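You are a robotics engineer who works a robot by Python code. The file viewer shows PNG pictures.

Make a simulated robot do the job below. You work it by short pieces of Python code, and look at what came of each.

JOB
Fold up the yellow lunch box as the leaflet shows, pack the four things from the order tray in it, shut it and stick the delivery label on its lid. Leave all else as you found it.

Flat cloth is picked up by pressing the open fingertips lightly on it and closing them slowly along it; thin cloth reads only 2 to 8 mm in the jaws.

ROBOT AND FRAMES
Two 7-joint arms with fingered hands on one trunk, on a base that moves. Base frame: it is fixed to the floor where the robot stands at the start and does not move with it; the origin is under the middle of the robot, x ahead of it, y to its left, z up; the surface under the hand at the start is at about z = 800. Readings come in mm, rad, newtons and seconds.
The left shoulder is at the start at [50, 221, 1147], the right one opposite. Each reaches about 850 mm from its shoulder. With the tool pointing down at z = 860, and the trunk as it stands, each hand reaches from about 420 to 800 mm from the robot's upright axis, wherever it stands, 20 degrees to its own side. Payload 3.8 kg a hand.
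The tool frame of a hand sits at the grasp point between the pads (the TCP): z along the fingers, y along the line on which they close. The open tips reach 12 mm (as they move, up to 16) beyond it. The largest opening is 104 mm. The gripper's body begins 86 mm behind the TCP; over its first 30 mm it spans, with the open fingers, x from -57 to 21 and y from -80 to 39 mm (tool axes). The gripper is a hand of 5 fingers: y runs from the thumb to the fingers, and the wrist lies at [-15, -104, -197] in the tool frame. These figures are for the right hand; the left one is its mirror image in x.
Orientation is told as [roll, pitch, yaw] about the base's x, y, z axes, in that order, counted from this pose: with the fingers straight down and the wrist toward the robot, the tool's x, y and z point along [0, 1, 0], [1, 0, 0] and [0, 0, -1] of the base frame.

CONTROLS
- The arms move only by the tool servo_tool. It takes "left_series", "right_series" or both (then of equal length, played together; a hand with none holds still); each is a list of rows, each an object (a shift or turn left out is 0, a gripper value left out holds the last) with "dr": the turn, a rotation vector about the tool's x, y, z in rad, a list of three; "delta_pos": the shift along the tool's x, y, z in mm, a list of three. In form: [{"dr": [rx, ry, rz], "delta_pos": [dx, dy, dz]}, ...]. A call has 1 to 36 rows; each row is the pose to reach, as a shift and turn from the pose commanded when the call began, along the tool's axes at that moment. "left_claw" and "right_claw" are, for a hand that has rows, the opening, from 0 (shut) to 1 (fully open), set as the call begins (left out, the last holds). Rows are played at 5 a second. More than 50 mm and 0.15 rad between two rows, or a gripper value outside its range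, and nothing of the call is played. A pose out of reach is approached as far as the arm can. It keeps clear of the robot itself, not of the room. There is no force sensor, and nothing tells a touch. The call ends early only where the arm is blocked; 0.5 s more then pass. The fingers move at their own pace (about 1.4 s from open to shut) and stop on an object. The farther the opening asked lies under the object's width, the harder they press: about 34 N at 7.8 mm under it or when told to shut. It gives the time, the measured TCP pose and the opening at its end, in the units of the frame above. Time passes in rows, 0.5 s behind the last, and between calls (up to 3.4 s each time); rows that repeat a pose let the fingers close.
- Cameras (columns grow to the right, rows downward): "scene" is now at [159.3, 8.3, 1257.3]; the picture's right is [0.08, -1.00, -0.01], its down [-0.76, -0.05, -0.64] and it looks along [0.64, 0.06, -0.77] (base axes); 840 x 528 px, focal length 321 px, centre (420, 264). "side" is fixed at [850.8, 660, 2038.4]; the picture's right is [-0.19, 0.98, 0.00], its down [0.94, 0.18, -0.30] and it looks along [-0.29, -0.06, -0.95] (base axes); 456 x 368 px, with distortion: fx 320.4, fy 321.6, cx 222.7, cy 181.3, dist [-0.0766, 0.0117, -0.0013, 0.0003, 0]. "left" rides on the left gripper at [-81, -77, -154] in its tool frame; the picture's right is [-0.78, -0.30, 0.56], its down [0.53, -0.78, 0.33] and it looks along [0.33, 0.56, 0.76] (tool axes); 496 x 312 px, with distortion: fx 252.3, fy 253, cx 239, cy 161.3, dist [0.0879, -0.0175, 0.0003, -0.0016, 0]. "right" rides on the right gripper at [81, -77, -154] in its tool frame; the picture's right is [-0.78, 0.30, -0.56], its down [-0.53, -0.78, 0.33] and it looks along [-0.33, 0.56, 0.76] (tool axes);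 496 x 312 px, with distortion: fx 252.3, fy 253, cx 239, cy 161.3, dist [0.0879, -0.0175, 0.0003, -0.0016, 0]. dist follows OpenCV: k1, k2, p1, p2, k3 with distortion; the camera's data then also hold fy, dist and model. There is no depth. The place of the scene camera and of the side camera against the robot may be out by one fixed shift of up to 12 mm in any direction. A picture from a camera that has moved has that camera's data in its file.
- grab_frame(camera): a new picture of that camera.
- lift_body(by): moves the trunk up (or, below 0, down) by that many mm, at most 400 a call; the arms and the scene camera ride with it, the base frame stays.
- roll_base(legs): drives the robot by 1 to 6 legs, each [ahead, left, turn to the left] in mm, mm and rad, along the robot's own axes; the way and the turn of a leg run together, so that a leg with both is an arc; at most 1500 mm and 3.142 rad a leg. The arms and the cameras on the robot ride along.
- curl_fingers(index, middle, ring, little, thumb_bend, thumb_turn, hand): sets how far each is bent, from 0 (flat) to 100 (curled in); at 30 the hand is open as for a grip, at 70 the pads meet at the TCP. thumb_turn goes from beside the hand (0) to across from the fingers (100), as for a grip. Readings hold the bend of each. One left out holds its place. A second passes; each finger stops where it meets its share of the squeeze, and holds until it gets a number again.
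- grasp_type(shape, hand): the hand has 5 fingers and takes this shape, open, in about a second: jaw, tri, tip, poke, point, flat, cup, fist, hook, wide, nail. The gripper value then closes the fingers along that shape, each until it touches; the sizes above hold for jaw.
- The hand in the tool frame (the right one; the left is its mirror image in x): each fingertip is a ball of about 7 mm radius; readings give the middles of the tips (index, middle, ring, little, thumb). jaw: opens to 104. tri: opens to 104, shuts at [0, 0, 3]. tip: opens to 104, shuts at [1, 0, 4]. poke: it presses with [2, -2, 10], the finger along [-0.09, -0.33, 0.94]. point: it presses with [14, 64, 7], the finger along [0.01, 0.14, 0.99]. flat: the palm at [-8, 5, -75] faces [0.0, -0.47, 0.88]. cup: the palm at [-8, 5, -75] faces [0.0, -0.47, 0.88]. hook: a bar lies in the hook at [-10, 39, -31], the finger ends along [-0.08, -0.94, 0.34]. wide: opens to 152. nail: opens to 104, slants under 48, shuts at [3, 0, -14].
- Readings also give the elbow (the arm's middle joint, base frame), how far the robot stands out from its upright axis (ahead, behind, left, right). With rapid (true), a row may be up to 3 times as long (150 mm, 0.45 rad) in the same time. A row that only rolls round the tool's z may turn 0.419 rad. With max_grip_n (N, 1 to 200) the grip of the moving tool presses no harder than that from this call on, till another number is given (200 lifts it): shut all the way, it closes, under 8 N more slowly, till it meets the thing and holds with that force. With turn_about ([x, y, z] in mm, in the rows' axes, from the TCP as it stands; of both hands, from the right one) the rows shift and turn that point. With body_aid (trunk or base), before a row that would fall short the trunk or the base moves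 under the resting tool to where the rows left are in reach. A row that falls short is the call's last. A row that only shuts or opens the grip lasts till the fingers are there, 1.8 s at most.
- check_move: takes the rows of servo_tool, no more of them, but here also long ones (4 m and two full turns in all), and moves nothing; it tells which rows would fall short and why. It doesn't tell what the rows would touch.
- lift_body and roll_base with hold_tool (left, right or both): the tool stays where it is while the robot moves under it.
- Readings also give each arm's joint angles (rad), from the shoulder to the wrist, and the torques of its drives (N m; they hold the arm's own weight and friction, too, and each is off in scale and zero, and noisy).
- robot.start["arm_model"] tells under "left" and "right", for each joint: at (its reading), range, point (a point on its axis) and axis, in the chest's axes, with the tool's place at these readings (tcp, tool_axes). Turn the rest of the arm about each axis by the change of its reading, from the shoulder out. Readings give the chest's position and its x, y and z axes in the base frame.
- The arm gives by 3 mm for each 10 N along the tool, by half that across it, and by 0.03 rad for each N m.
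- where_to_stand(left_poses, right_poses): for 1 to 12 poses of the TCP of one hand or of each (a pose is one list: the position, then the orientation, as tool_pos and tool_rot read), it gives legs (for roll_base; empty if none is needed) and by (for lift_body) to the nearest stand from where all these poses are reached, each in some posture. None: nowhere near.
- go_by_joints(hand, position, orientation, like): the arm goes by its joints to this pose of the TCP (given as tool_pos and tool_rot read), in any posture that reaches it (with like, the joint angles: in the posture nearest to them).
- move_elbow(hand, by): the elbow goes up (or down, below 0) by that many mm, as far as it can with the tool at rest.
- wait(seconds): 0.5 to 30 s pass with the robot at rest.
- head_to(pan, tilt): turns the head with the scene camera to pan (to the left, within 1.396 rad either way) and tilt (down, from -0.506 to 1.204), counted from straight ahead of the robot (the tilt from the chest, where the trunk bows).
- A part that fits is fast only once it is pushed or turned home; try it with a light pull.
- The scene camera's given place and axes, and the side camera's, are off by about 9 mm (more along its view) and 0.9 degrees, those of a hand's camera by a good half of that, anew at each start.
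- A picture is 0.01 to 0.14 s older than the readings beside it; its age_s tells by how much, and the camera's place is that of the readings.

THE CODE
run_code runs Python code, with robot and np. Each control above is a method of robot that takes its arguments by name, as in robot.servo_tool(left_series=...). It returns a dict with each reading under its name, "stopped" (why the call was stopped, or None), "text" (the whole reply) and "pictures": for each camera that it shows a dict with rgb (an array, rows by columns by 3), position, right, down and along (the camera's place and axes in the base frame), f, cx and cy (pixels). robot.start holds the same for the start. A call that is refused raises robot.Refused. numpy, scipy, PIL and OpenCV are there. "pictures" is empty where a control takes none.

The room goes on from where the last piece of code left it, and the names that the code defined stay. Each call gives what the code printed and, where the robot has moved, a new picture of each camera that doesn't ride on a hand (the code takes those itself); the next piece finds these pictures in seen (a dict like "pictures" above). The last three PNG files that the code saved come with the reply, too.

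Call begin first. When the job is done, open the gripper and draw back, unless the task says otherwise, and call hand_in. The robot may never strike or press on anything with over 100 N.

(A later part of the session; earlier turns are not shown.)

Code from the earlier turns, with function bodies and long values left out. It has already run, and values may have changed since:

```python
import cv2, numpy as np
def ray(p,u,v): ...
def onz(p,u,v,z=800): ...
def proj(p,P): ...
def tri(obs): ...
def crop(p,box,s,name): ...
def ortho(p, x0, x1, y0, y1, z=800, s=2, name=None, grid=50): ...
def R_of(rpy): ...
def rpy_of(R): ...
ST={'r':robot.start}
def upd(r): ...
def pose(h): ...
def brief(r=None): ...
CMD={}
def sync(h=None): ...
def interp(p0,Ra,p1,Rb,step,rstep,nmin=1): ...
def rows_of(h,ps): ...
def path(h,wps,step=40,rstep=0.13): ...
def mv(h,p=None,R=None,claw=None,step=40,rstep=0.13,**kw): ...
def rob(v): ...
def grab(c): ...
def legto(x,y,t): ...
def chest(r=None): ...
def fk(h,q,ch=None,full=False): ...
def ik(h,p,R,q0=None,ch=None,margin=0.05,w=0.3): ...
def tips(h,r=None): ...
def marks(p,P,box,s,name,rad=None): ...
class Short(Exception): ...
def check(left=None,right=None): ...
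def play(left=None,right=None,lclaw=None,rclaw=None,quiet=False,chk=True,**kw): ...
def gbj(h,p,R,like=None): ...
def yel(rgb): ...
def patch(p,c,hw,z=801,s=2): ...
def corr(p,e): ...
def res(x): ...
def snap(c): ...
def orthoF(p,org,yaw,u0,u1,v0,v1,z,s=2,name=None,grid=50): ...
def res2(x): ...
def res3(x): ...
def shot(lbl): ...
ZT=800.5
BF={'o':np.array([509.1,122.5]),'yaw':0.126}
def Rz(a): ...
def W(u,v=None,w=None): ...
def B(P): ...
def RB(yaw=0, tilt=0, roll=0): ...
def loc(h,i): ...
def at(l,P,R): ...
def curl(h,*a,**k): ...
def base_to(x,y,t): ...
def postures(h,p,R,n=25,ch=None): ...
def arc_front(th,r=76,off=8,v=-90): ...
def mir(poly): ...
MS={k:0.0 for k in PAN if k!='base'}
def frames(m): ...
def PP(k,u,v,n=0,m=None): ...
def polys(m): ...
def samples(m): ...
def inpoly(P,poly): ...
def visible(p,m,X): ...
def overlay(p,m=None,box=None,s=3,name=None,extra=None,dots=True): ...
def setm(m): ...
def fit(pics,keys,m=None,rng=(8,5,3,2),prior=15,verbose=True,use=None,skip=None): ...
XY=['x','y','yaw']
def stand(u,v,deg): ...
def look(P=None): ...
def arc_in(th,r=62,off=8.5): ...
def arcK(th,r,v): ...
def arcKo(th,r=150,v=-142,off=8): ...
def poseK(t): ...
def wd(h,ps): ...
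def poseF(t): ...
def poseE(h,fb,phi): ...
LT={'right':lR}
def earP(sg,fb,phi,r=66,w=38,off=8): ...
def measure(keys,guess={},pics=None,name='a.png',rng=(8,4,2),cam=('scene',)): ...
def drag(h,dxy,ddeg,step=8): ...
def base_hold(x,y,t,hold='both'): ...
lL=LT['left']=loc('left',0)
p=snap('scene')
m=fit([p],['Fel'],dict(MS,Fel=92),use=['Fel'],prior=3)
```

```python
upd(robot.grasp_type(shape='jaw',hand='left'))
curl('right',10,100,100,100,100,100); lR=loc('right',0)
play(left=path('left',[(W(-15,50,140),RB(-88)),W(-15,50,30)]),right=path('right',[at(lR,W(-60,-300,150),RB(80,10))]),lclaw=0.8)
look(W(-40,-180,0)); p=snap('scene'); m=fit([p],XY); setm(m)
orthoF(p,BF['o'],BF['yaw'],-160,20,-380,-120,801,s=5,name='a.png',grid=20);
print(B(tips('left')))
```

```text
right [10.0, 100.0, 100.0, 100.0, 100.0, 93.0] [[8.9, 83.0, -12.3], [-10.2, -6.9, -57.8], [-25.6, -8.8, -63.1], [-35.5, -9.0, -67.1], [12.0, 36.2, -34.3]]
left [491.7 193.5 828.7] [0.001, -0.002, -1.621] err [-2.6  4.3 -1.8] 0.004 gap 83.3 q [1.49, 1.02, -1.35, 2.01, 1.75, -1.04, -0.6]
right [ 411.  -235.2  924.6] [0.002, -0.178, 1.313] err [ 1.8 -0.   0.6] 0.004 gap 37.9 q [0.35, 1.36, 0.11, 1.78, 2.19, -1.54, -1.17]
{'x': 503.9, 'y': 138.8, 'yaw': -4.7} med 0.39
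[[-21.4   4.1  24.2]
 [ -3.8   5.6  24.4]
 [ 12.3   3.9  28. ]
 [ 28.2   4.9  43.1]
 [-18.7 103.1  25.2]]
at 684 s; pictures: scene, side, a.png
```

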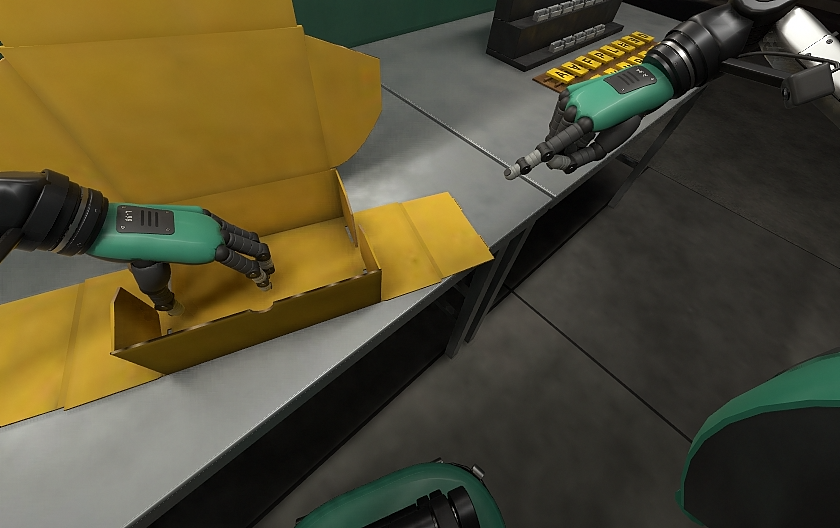

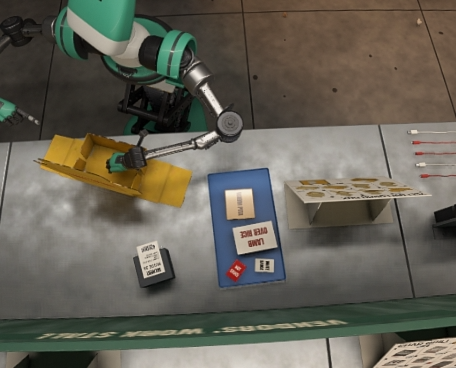

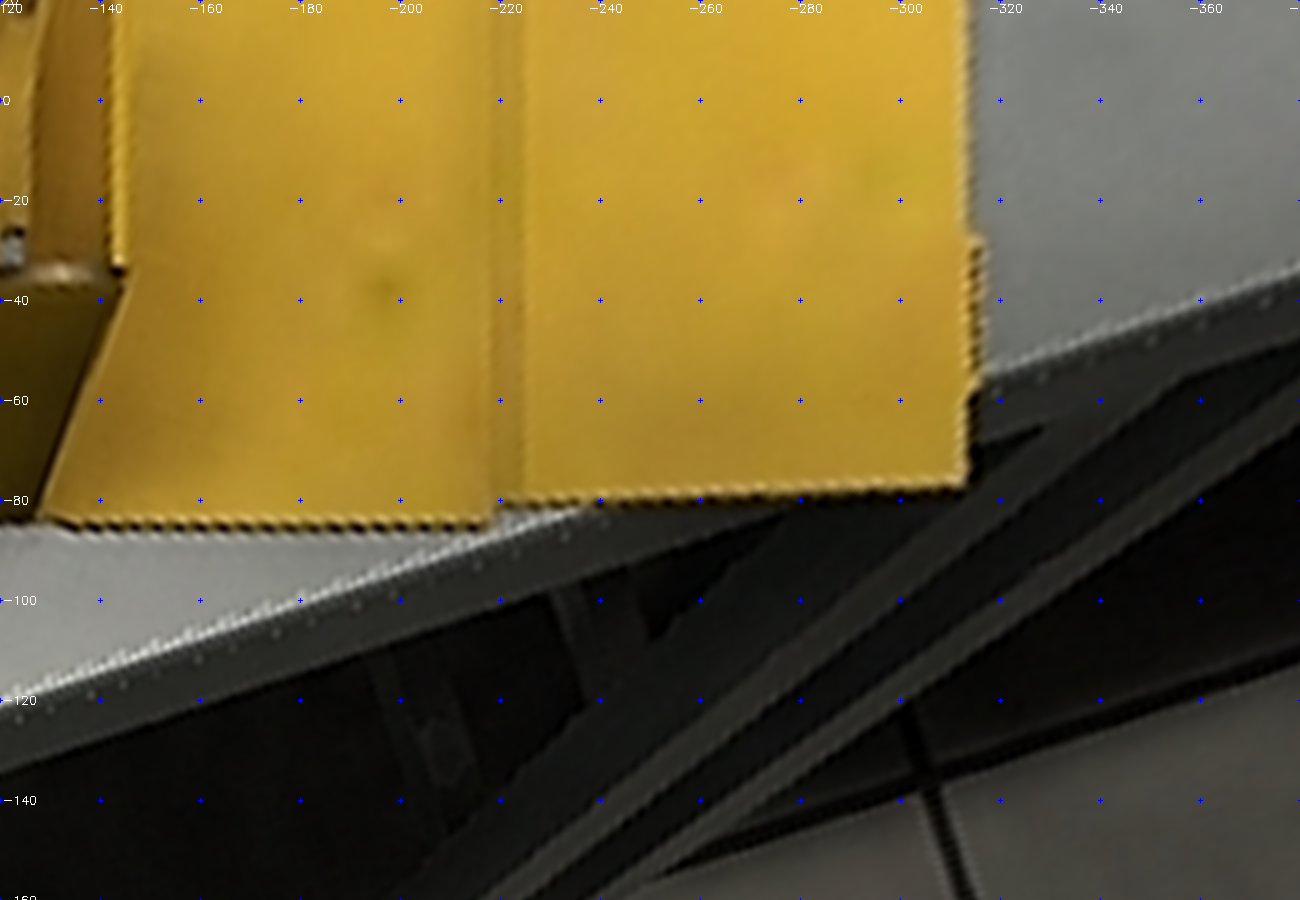

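```python
look(W(0,-80,60))
mv('left',W(-15,50,15),step=10,quiet=True); mv('left',W(-15,50,6),step=5); print(B(tips('left'))[:,2])
RR=RB(75,18)
play(right=path('right',[at(lR,W(-118,-200,110),RR),at(lR,W(-112,-112,72),RR)],step=25))
play(right=path('right',[at(lR,W(-91.5,-112,72),RR)],step=4)); print(B(tips('right')[0]))
measure(['F'],{'F':90},name=None)
RR=RB(55,22)
play(right=path('right',[at(lR,W(-112,-115,72),RB(75,18)),at(lR,W(-112,-300,50),RB(60,20)),at(lR,W(-100,-320,-16),RR)],step=25))
measure(['F'],{'F':90},name=None)
play(right=path('right',[at(lR,W(-72,-302,-17),RR)],step=6)); print(B(tips('right')[0]))
play(right=path('right',[at(lR,W(-71,-302,12),RR),at(lR,W(-62,-295,22),RR)],step=5)); print(B(tips('right')[0]))
p=snap('scene'); overlay(p,name='a.png',extra=tips('right'));
```

```text
left [492.7 188.6 814.3] [0.007, -0.012, -1.624] err [-0.3 -1.2  7.8] 0.015 gap 82.5 q [1.46, 1.02, -1.36, 2.01, 1.72, -1.0, -0.62]
[10.2 11.1 14.3 29.5 10.3]
right [363.4 -37.1 836.9] [-0.002, -0.31, 1.227] err [-2.8  0.4  1.7] 0.005 gap 37.9 q [-0.05, 1.01, 0.16, 2.38, 1.74, -1.14, -0.82]
right [386.1 -40.6 834.4] [-0.003, -0.311, 1.229] err [-0.6 -1.4 -0.8] 0.004 gap 37.9 q [0.09, 1.02, 0.04, 2.3, 1.74, -1.14, -0.82]
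[ -92.3 -110.6   71.9]
{'x': 504.7, 'y': 138.7, 'yaw': -4.7} med 0.2
{'F': 88.5} med 0.27
right [ 338.  -232.5  743.2] [-0.004, -0.386, 0.878] err [-1.7  1.   1.2] 0.005 gap 37.9 q [-0.4, 0.66, 0.64, 1.96, 1.84, -1.31, -1.32]
{'x': 504.7, 'y': 138.5, 'yaw': -4.7} med 0.29
{'F': 88.4} med 0.38
right [ 367.6 -218.4  740.2] [-0.004, -0.386, 0.878] err [-1.2 -0.5 -0.8] 0.005 gap 37.9 q [-0.31, 0.7, 0.53, 1.95, 1.8, -1.25, -1.27]
[ -72.5 -300.1  -16.6]
right [ 377.5 -211.9  779.2] [-0.003, -0.385, 0.879] err [-1.8 -0.1 -0.8] 0.003 gap 43.6 q [-0.31, 0.76, 0.57, 2.02, 1.82, -1.25, -1.16]
[ -59.5 -291.4   31.4]
at 699 s; pictures: scene, side, a.png
```

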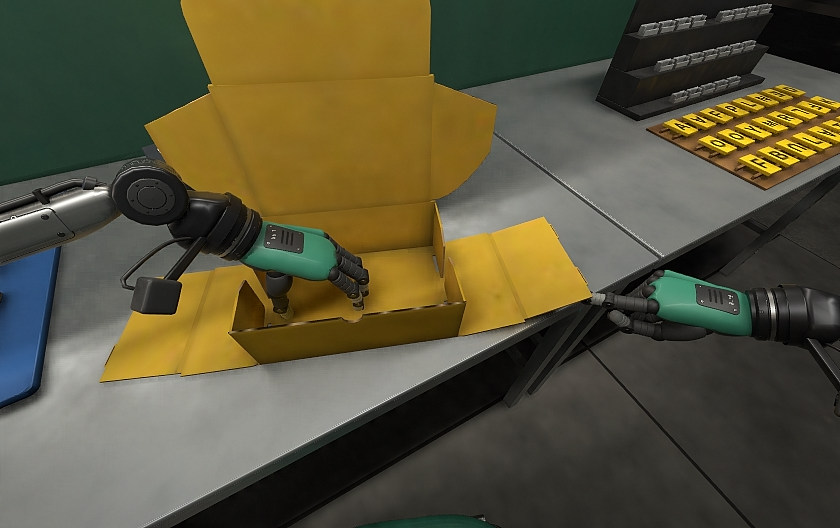

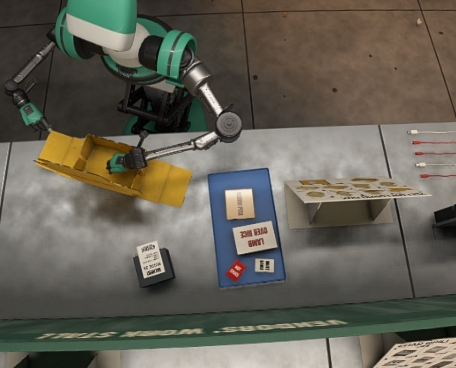

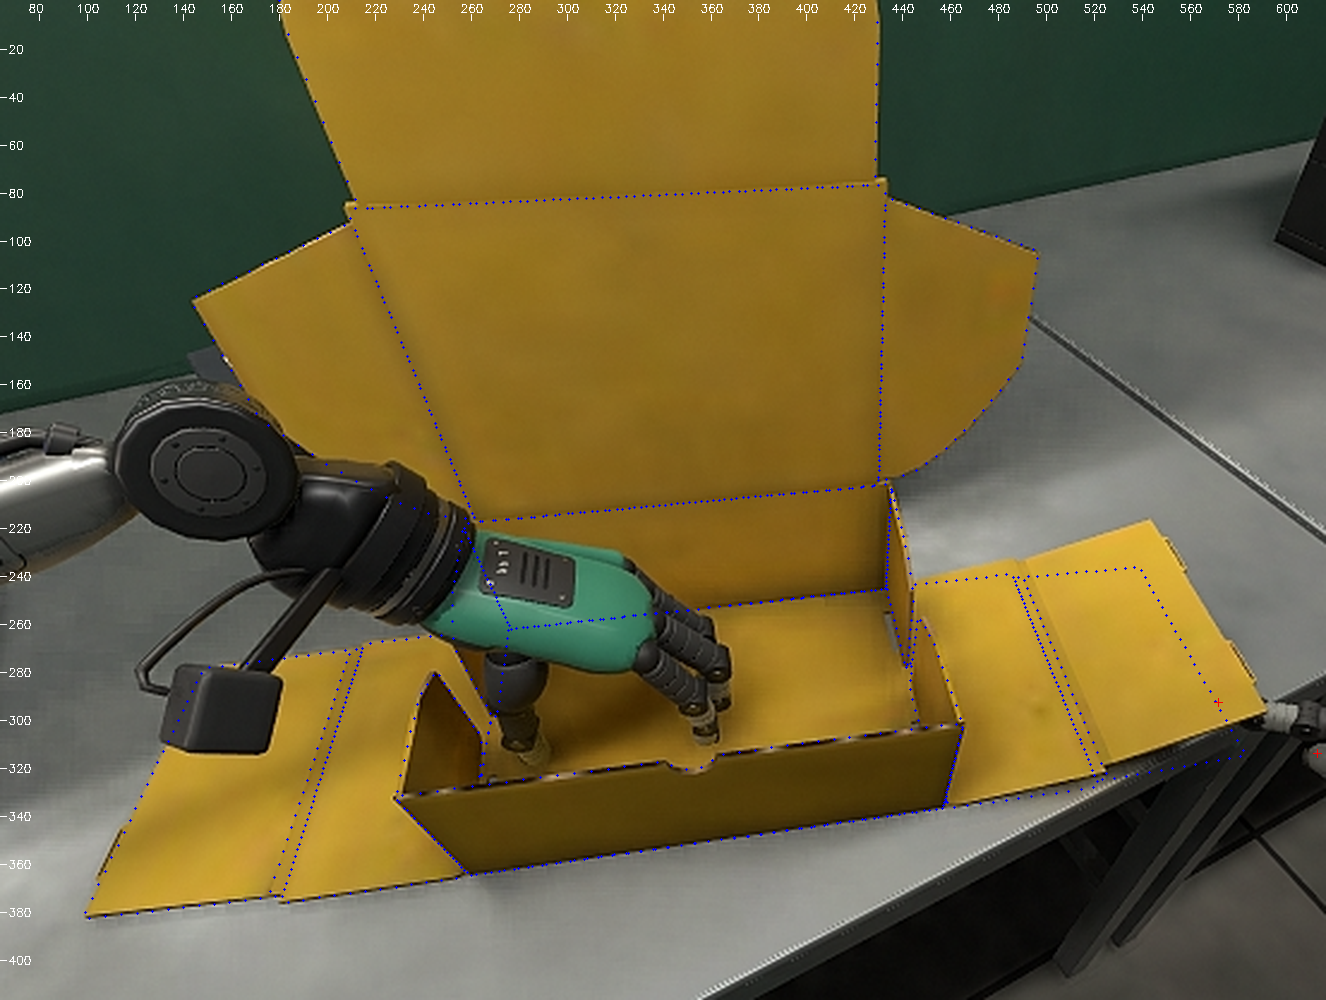

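```python
print(loc('right',0)); lR=loc('right',0)
def arcS(sg,th,r,u,off=8):
    t=np.radians(th); return W(u,sg*(129+r*np.cos(t)+off*np.sin(t)),1.5+r*np.sin(t)-off*np.cos(t))
def poseS(h,th,l):
    sg=1 if h=='left' else -1
    return at(l,arcS(sg,th,np.interp(th,[15,50],[163,145]),np.interp(th,[15,45],[-58,-25])),RB(-sg*np.interp(th,[15,45],[55,80]),np.interp(th,[15,60,90],[22,18,10])))
play(right=path('right',[poseS('right',t,lR) for t in range(16,61,4)],step=14)); print(loc('right',0),B(tips('right')[0]))
SR=['Or','Sr','Ir']
p=snap('scene'); m=fit([p],XY,dict(MS,Or=56,Sr=4,Ir=4),skip=SR); m=fit([p],SR,m,use=SR,rng=(12,6,3,2),prior=5); overlay(p,m,name='a.png',extra=tips('right'));
```

```text
[  7.5  92.1 -19.6]
right [ 448.9 -150.   874.9] [-0.001, -0.315, 1.315] err [-0.3 -2.1 -1.6] 0.001 gap 44.5 q [0.49, 1.04, -0.06, 1.84, 1.98, -1.46, -1.06]
[  6.4  94.3 -22.4] [ -23.9 -209.5  124.9]
{'x': 504.7, 'y': 138.2, 'yaw': -4.7} med 0.3
{'Or': 56.7, 'Sr': 60.6, 'Ir': -54.2} med 0.22
at 702 s; pictures: scene, side, a.png
```

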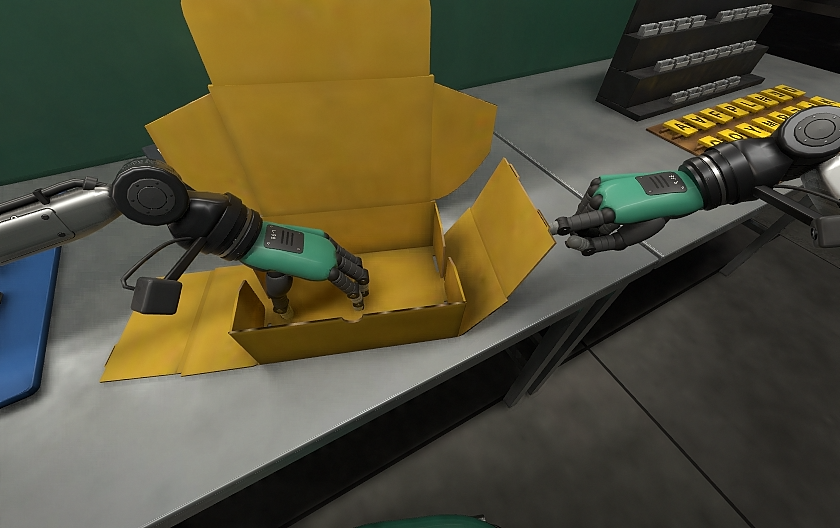

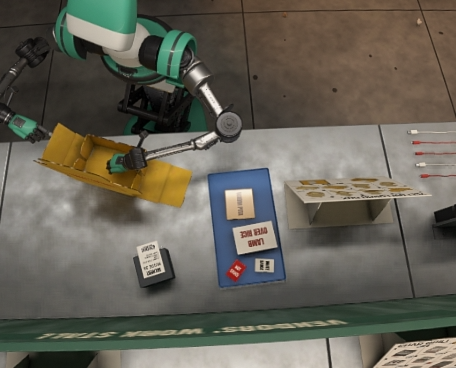

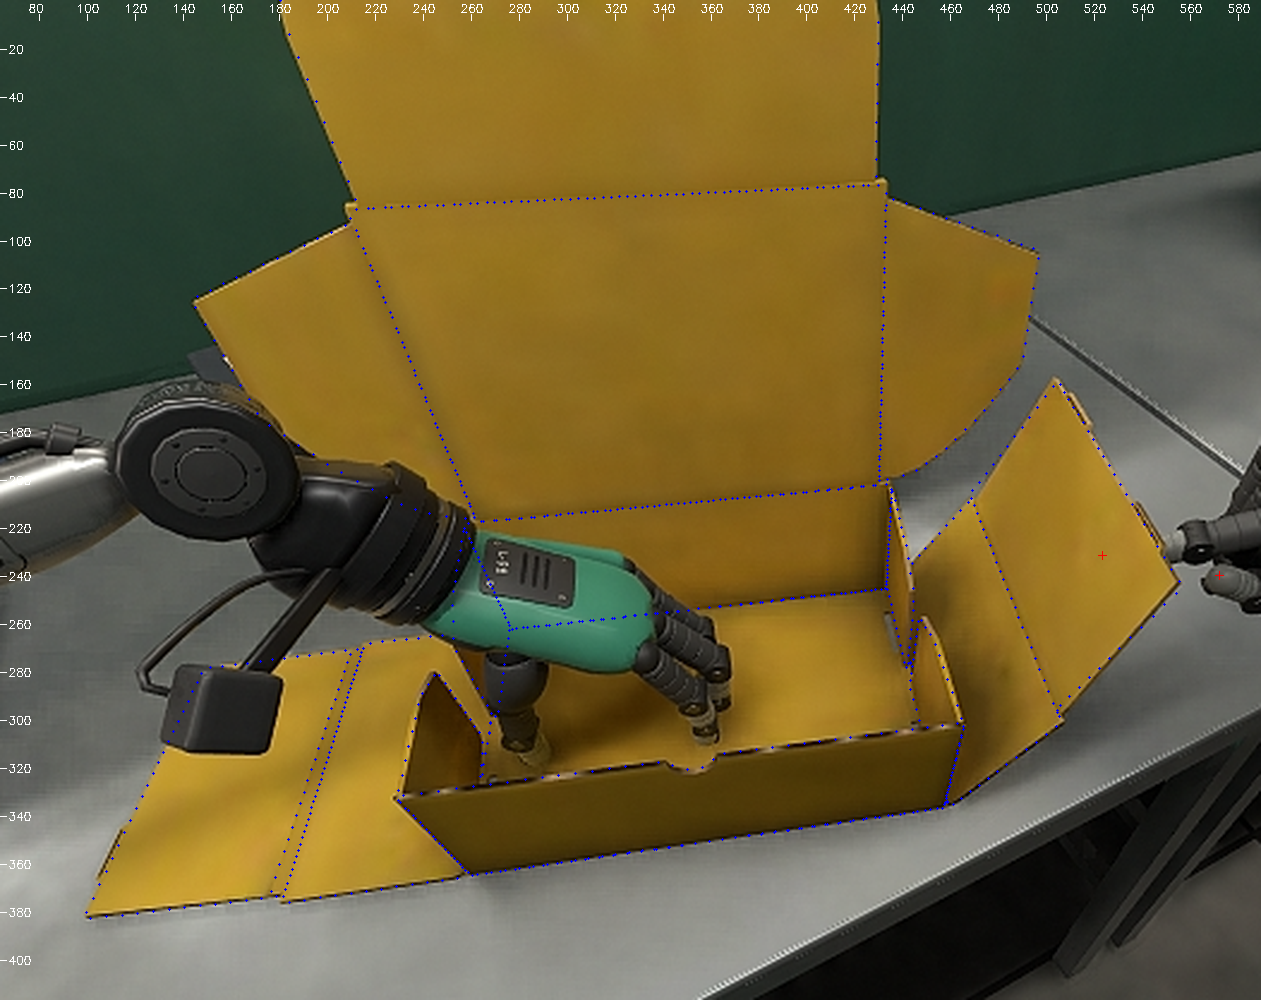

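```python
setm(dict(m,Sr=3,Ir=3)); lR=loc('right',0)
def rollP(sg,al,r=58,u=-15,off=8):
    # al: total roll angle of the inner panel; pivot near the strip's middle
    a=np.radians(al); s2=np.radians(min(al/2,90))
    v0=129-7*np.sin(s2); w0=90+7*np.cos(s2)
    return W(u,sg*(v0-r*np.sin(a)+off*np.cos(a)),w0+r*np.cos(a)+off*np.sin(a))
play(right=path('right',[poseS('right',t,lR) for t in range(64,89,4)],step=14)); print(loc('right',0),B(tips('right')[0]))
p=snap('scene'); m=fit([p],['Or','Ir'],dict(MS,Or=84,Sr=5,Ir=5),use=SR,rng=(8,4,2),prior=5); overlay(p,m,name='b.png',extra=tips('right'))
lR=loc('right',0)
play(right=path('right',[at(lR,rollP(-1,a,r=np.interp(a,[5,35],[52,62]),u=-22),RB(80,np.interp(a,[0,90],[10,-20]))) for a in range(5,36,5)],step=8)); print(loc('right',0),B(tips('right')[0]),ST['r']['right_joint torques'])
p=snap('scene'); m=fit([p],['Or','Ir'],dict(MS,Or=90,Sr=17,Ir=17),use=SR,rng=(8,4,2),prior=5); overlay(p,m,name='a.png',extra=tips('right'));
```

```text
right [450.7 -90.2 906.9] [-0.002, -0.185, 1.312] err [-1.3 -1.5 -0.5] 0.004 gap 44.9 q [0.74, 1.01, -0.27, 2.0, 1.84, -1.46, -0.78]
[  6.4  94.6 -23.1] [ -26.  -143.6  146.5]
{'Or': 86.8, 'Ir': 0.3} med 0.37
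right [457.1 -51.7 933.1] [-0.005, 0.028, 1.312] err [ 0.2 -0.4  0.9] 0.006 gap 45.3 q [1.07, 0.86, -0.5, 2.01, 1.66, -1.64, -0.52]
[  4.2  95.2 -23.2] [-19.4 -98.1 153.1] [10.87, 3.25, 5.92, 2.25, 0.93, 0.68, 0.06]
{'Or': 90.1, 'Ir': 18.4} med 0.03
at 706 s; pictures: scene, side, b.png, a.png
```

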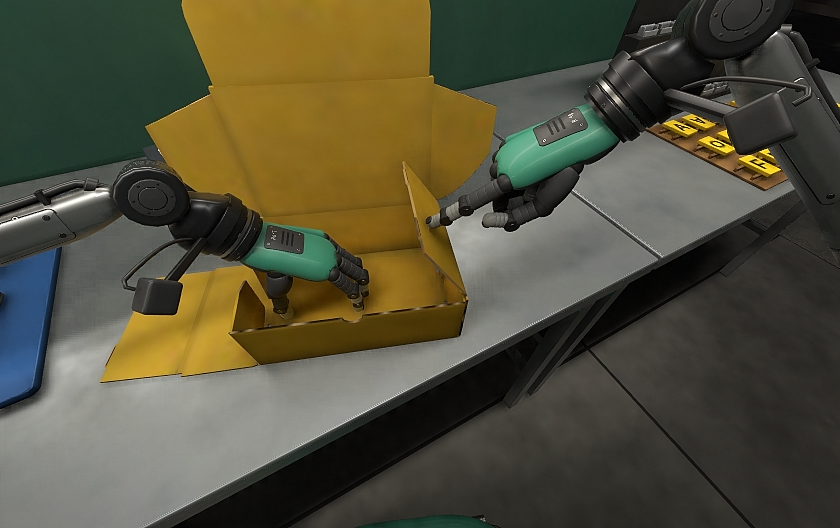

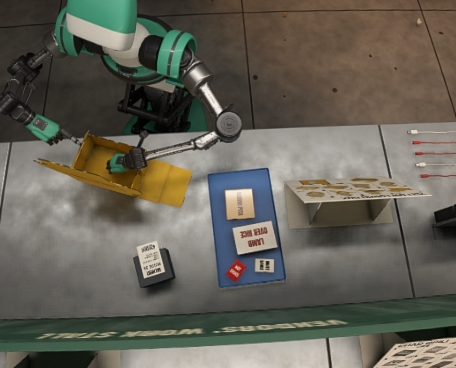

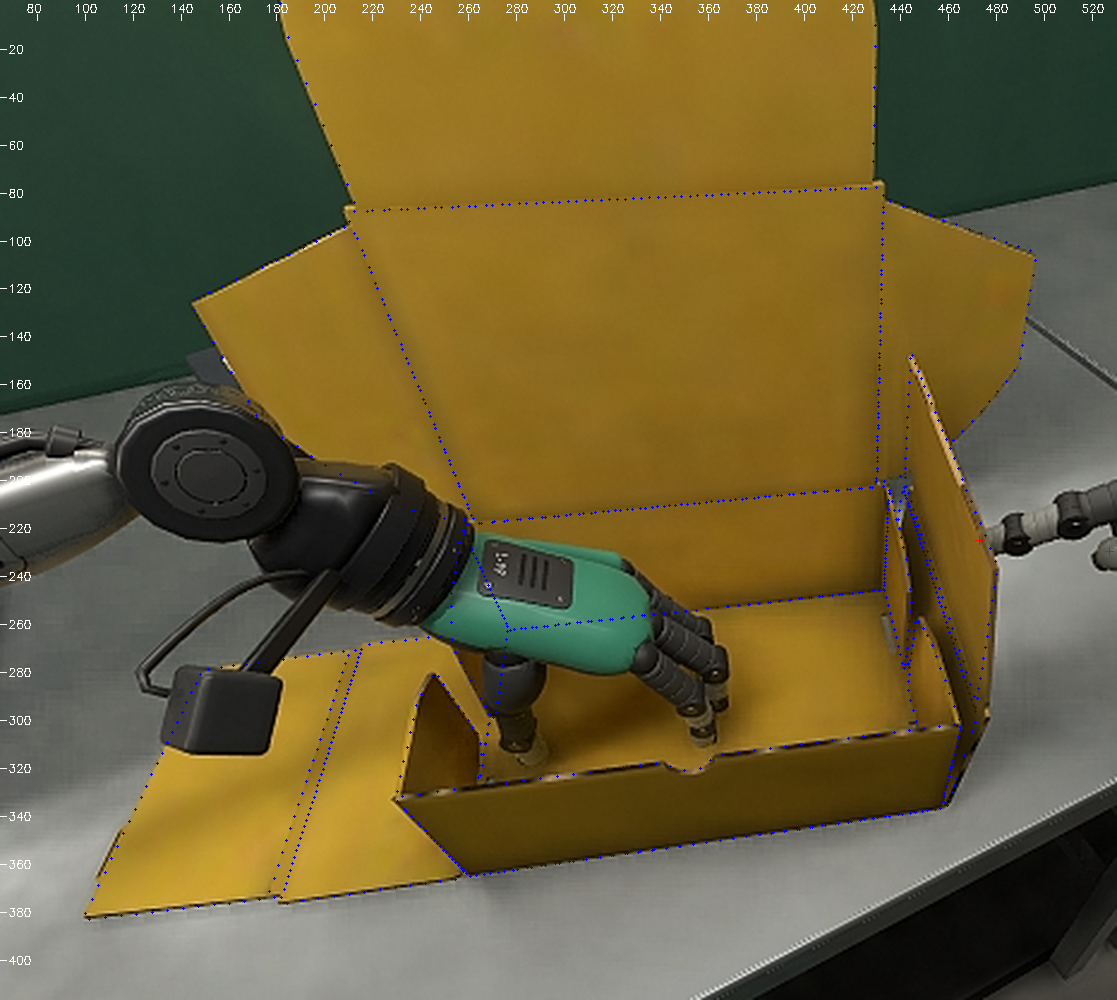

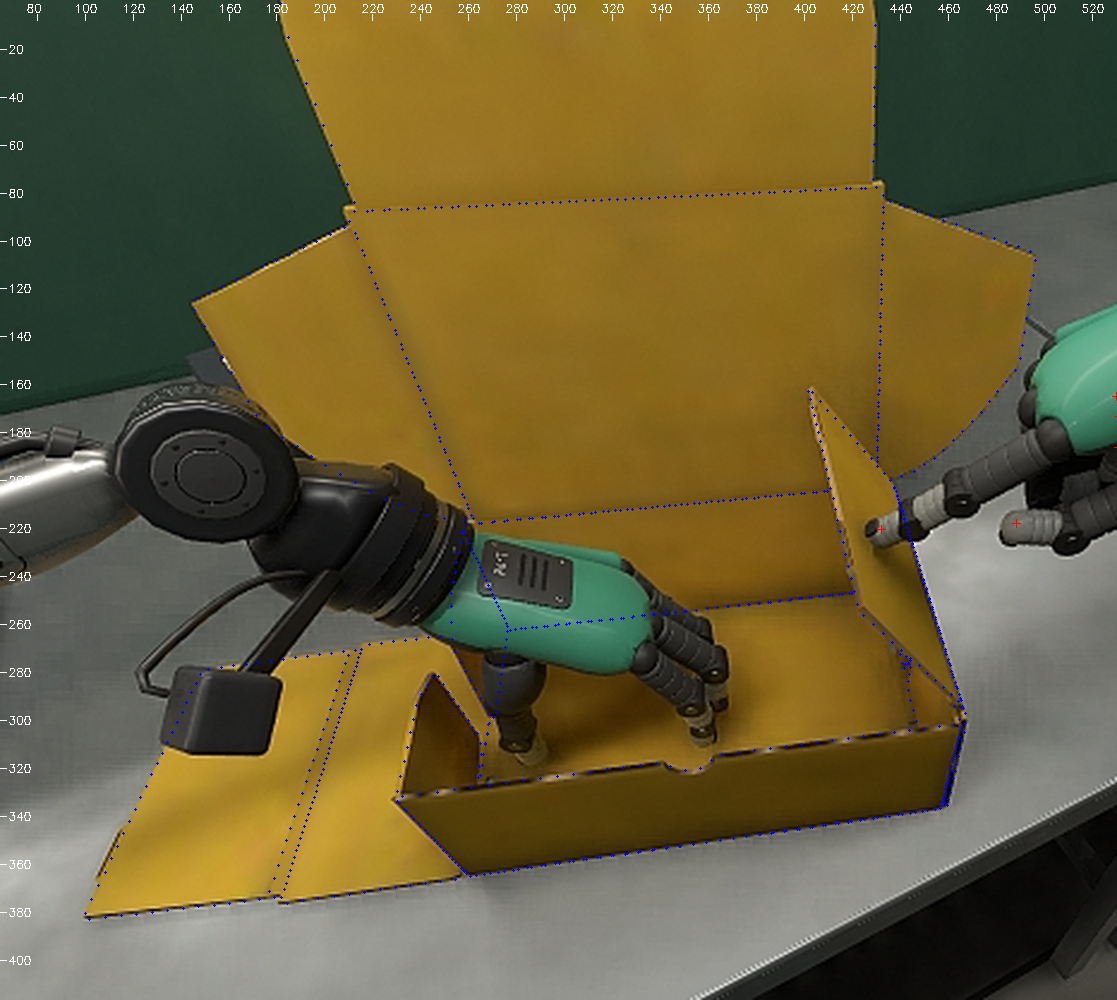

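```python
lR=loc('right',0)
play(right=path('right',[at(lR,rollP(-1,a,r=62,u=-22),RB(80,np.interp(a,[0,90],[10,-20]))) for a in range(41,96,6)],step=8)); print(loc('right',0),B(tips('right')[0]),ST['r']['right_joint torques'])
p=snap('scene'); m=fit([p],['Or','Ir'],dict(MS,Or=90,Sr=47,Ir=47),use=SR,rng=(8,4,2),prior=5); overlay(p,m,name='a.png',extra=tips('right'))
overlay(p,m,box=(380,190,500,350),s=7,name='b.png',dots=False)
q=snap('right'); overlay(q,m,box=(0,0,496,312),s=3,name='c.png',dots=False);
```

```text
right [457.1 -17.6 909.3] [0.003, 0.349, 1.312] err [-0.1 -1.1  0.7] 0.005 gap 46.6 q [1.31, 0.7, -0.83, 1.97, 1.47, -1.8, -0.33]
[  3.8  95.7 -24. ] [-21.2 -61.9  98.6] [11.49, 1.27, 5.87, 1.89, 0.51, 0.3, -0.03]
{'Or': 90.6, 'Ir': 43.0} med 0.47
at 708 s; pictures: scene, side, a.png, b.png, c.png
```

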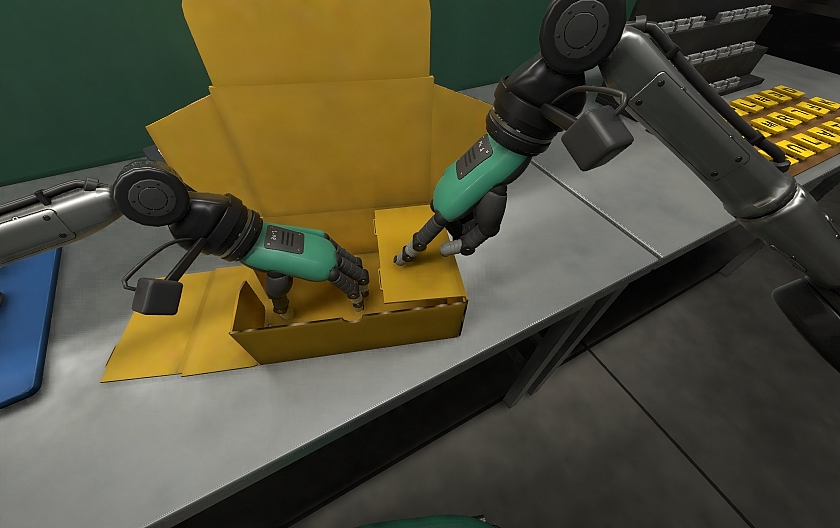

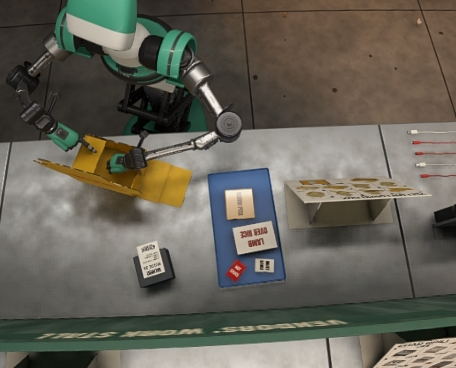

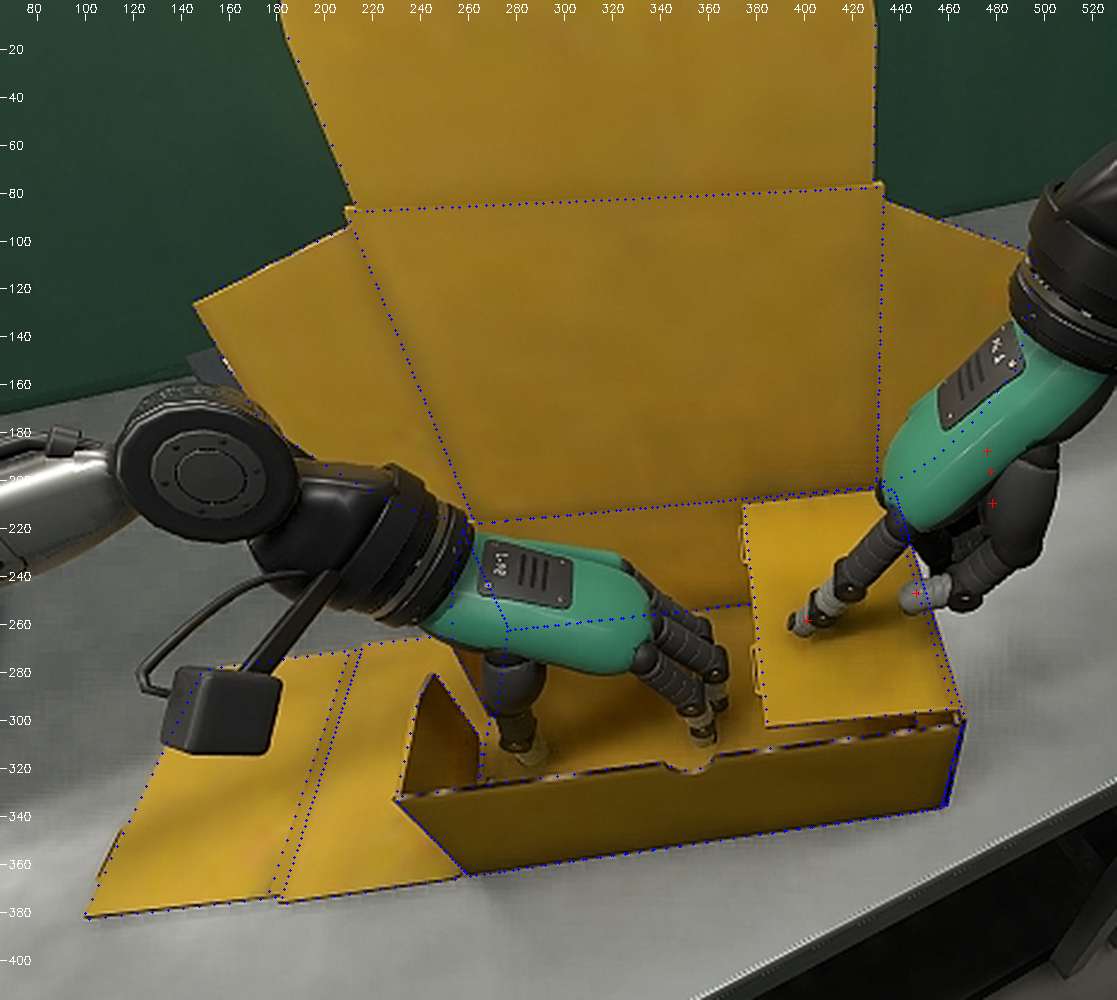

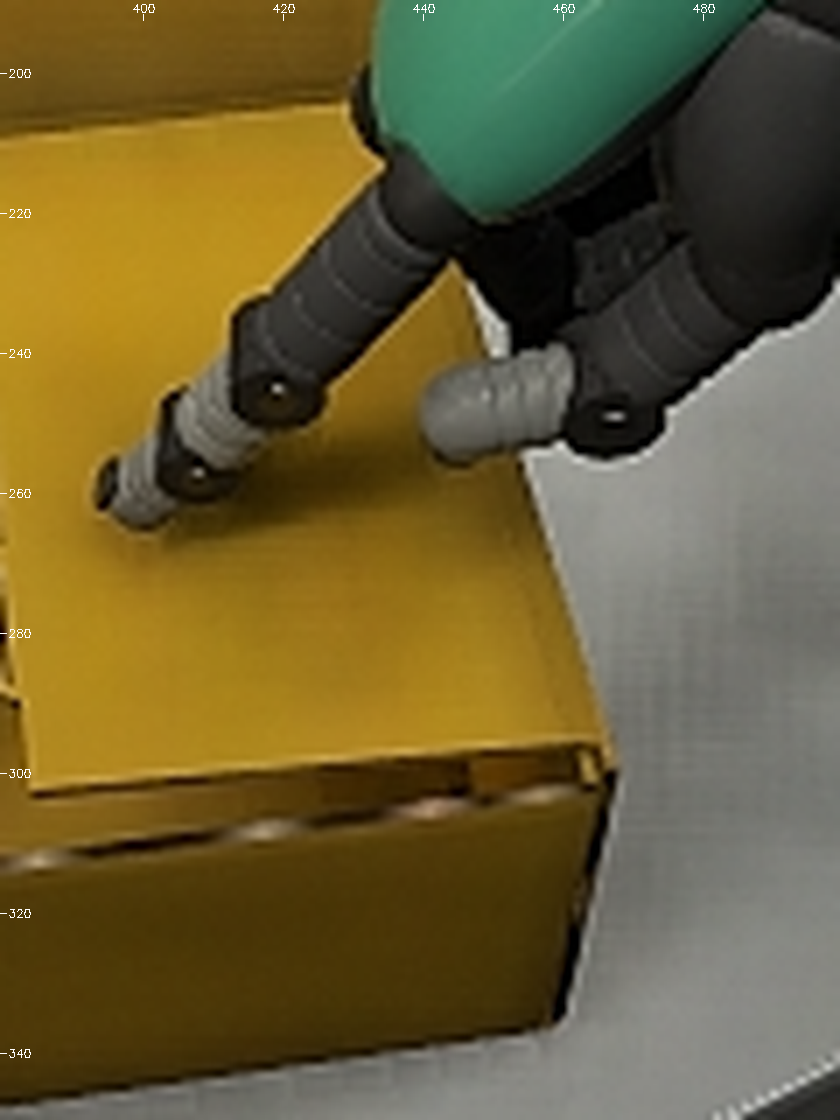

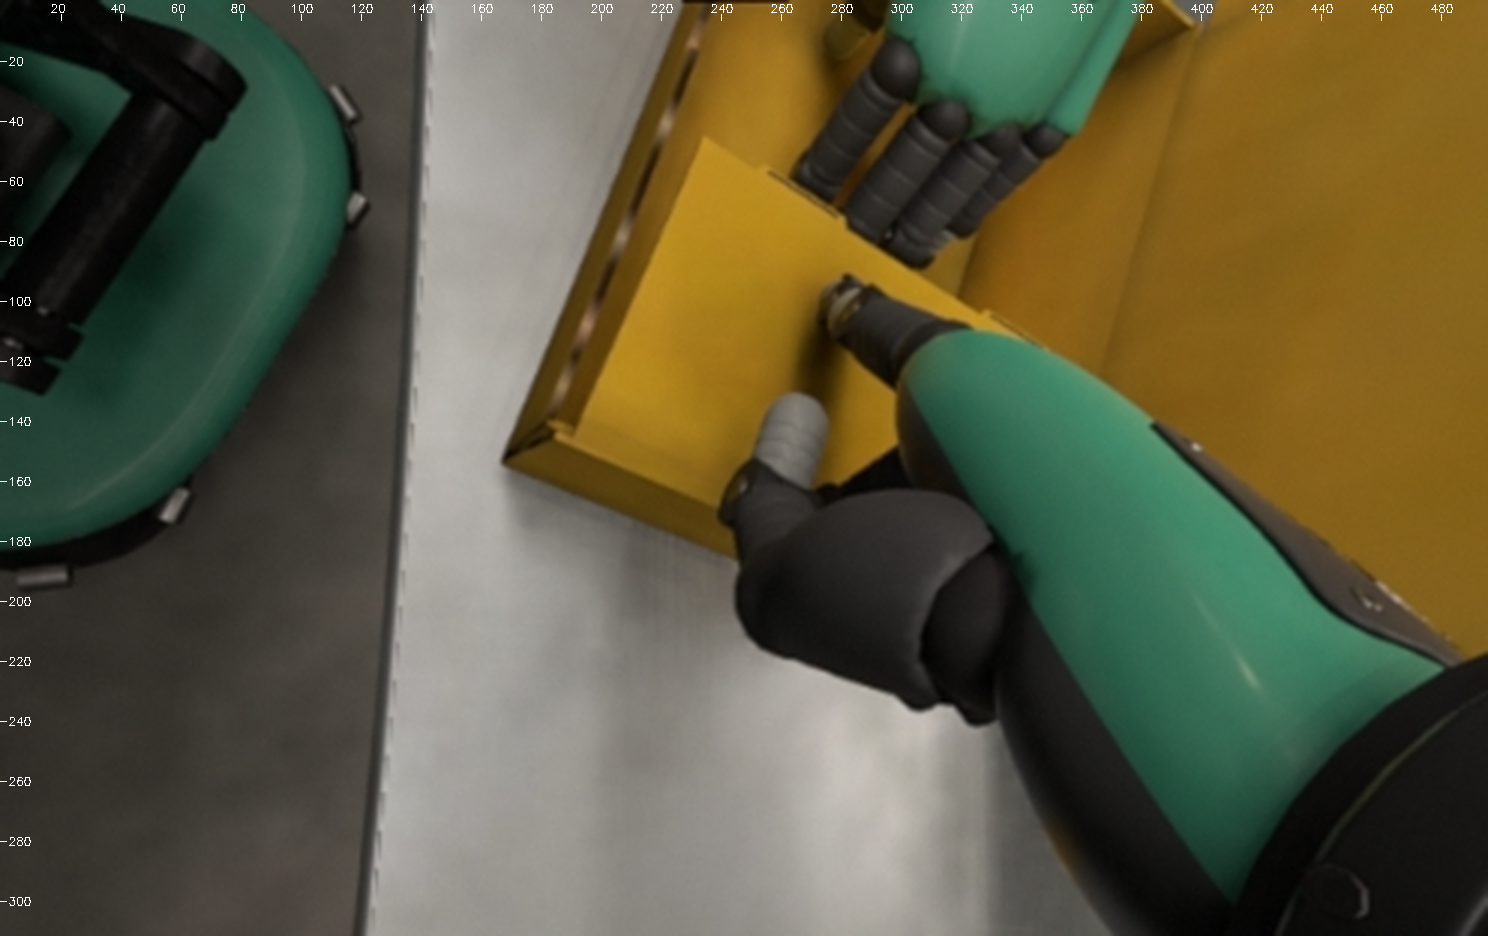

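```python
play(right=path('right',[at(lR,rollP(-1,a,r=62,u=-22),RB(80,np.interp(a,[0,90],[10,-20]))) for a in range(85,20,-10)]+[at(lR,W(-22,-150,175),RB(80,5)),at(lR,W(-22,-230,175),RB(85,10))],step=14))
upd(robot.grasp_type(shape='jaw',hand='right'))
play(right=[CMD['right']]*4,rclaw=0.78); print(ST['r']['right_fingertips'])
p=snap('scene'); m=fit([p],['Or'],dict(MS,Or=60,Sr=45,Ir=3),use=['Or'],rng=(15,8,4,2),prior=10);  m=fit([p],['Sr'],m,use=SR,rng=(15,8,4,2),prior=10); overlay(p,m,name='a.png',extra=tips('right'));
```

```text
right [ 453.1 -179.2  935.6] [-0.002, -0.175, 1.402] err [-0.1 -0.8 -0.5] 0.002 gap 47.2 q [0.89, 1.13, -0.32, 1.74, 2.03, -1.63, -1.04]
right [ 452.9 -179.   935.5] [-0.001, -0.173, 1.4] err [-0.3 -0.6 -0.6] 0.003 gap 81.4 q [0.89, 1.13, -0.32, 1.74, 2.03, -1.63, -1.04]
[[6.3, 47.3, 4.1], [-10.9, 47.2, 3.6], [-27.4, 47.6, -0.4], [-42.2, 44.6, -12.7], [0.1, -48.4, 2.7]]
{'Or': 63.7} med 0.37
{'Sr': 43.8} med 0.42
at 716 s; pictures: scene, side, a.png
```

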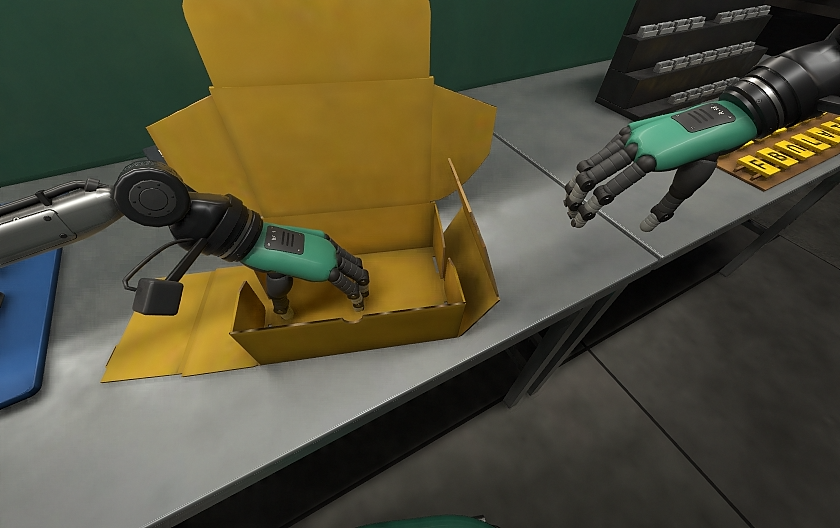

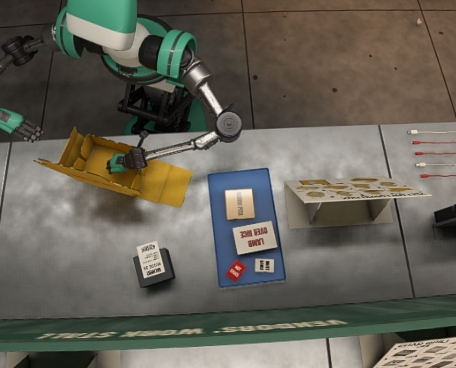

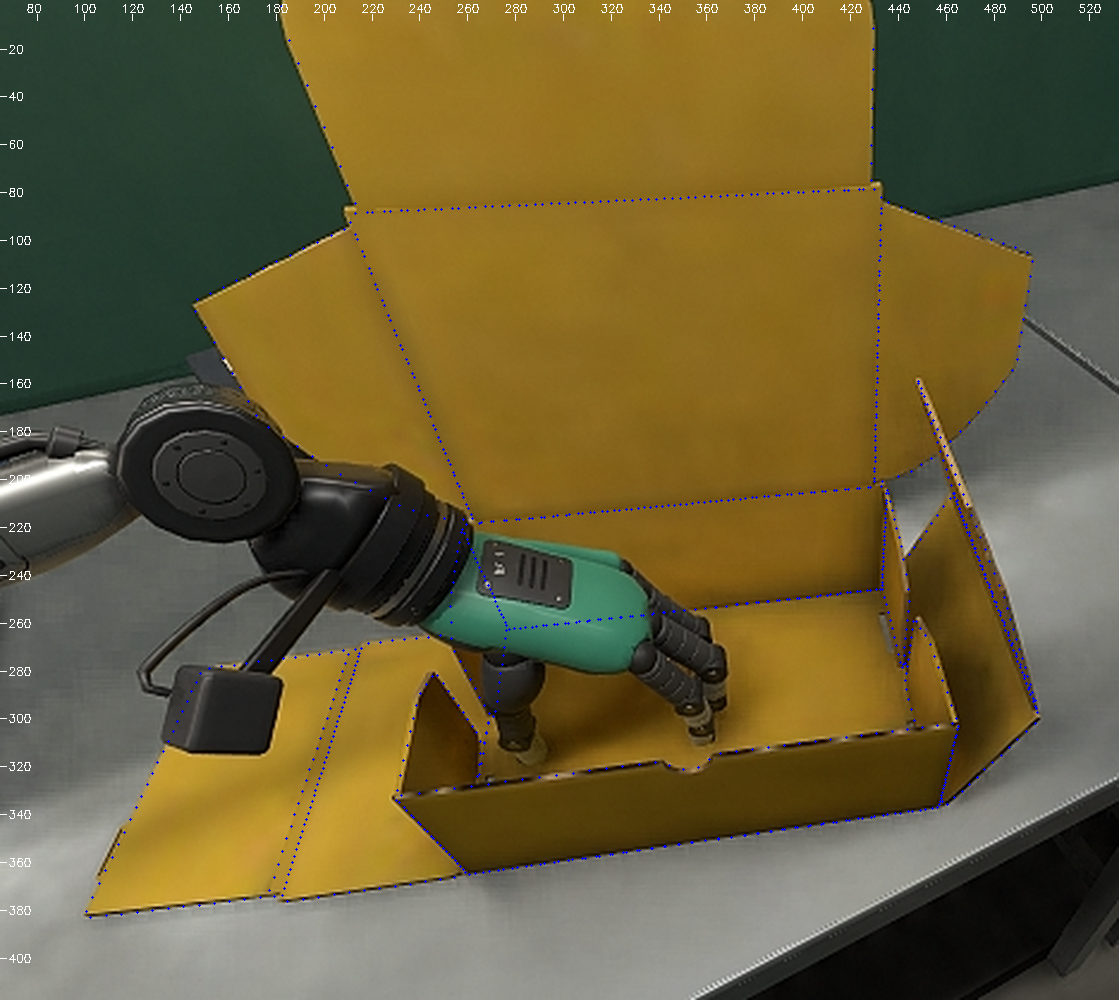

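```python
setm(m)
def jawpose(h,al,hh,r=66,u=-3,tilt=0):
    sg=1 if h=='left' else -1
    return at([11*sg,hh,3.6],rollP(sg,al,r=r,u=u),RB(-sg*88,tilt))
lj=[-11,47.3,3.6]
play(right=path('right',[at(lj,W(-3,-175,150),RB(88,18))],step=25))
play(right=path('right',[at(lj,W(-3,-110,155),RB(88,15))]+[jawpose('right',a,47.3,tilt=np.interp(a,[45,100],[12,3])) for a in range(50,111,6)],step=8))
print(B(tips('right')))
play(right=path('right',[jawpose('right',118,42,tilt=2)],step=4),rclaw=(42-7.5)/52)
play(right=path('right',[jawpose('right',126,39,tilt=1)],step=4),rclaw=(39-7.5)/52)
print(B(tips('right')),ST['r']['right_joint torques'])
p=snap('scene'); m=fit([p],['Or','Ir'],dict(MS,Or=88,Sr=85,Ir=40),use=SR,rng=(8,4,2),prior=5); overlay(p,m,box=(330,170,510,350),s=5,name='a.png')
q=snap('right'); overlay(q,m,box=(0,0,496,312),s=3,name='c.png',dots=False);
```

```text
right [468.6 -82.3 938.2] [0.0, -0.313, 1.458] err [-2.7 -1.8 -1.1] 0.004 gap 81.2 q [0.92, 0.95, -0.38, 1.82, 2.0, -1.51, -0.93]
right [480.   32.5 880.2] [-0.002, -0.057, 1.453] err [-0.6 -1.8 -0.4] 0.005 gap 79.4 q [1.11, 0.71, -0.74, 1.92, 1.59, -1.45, -0.62]
[[ -20.3  -58.9   79.5]
 [  -1.8  -58.    78.8]
 [  13.   -60.9   82.9]
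 [  28.3  -62.    97.2]
 [ -17.9 -155.5   74.2]]
right [481.9  36.8 871.4] [-0.004, -0.041, 1.452] err [ 0.9 -0.3 -0.9] 0.008 gap 69.2 q [1.11, 0.7, -0.76, 1.92, 1.57, -1.45, -0.62]
right [480.6  35.7 863.4] [0.006, -0.019, 1.455] err [-0.4 -0.8 -0.9] 0.006 gap 65.3 q [1.11, 0.7, -0.78, 1.91, 1.55, -1.46, -0.62]
[[ -20.4  -64.    60.4]
 [  -3.7  -65.3   59.4]
 [  11.9  -65.5   63.1]
 [  28.5  -64.5   76. ]
 [ -16.1 -146.2   58.3]] [11.41, 1.52, 6.04, 2.61, 0.56, 0.34, 0.0]
{'Or': 88.8, 'Ir': 36.8} med 0.33
at 725 s; pictures: scene, side, a.png, c.png
```

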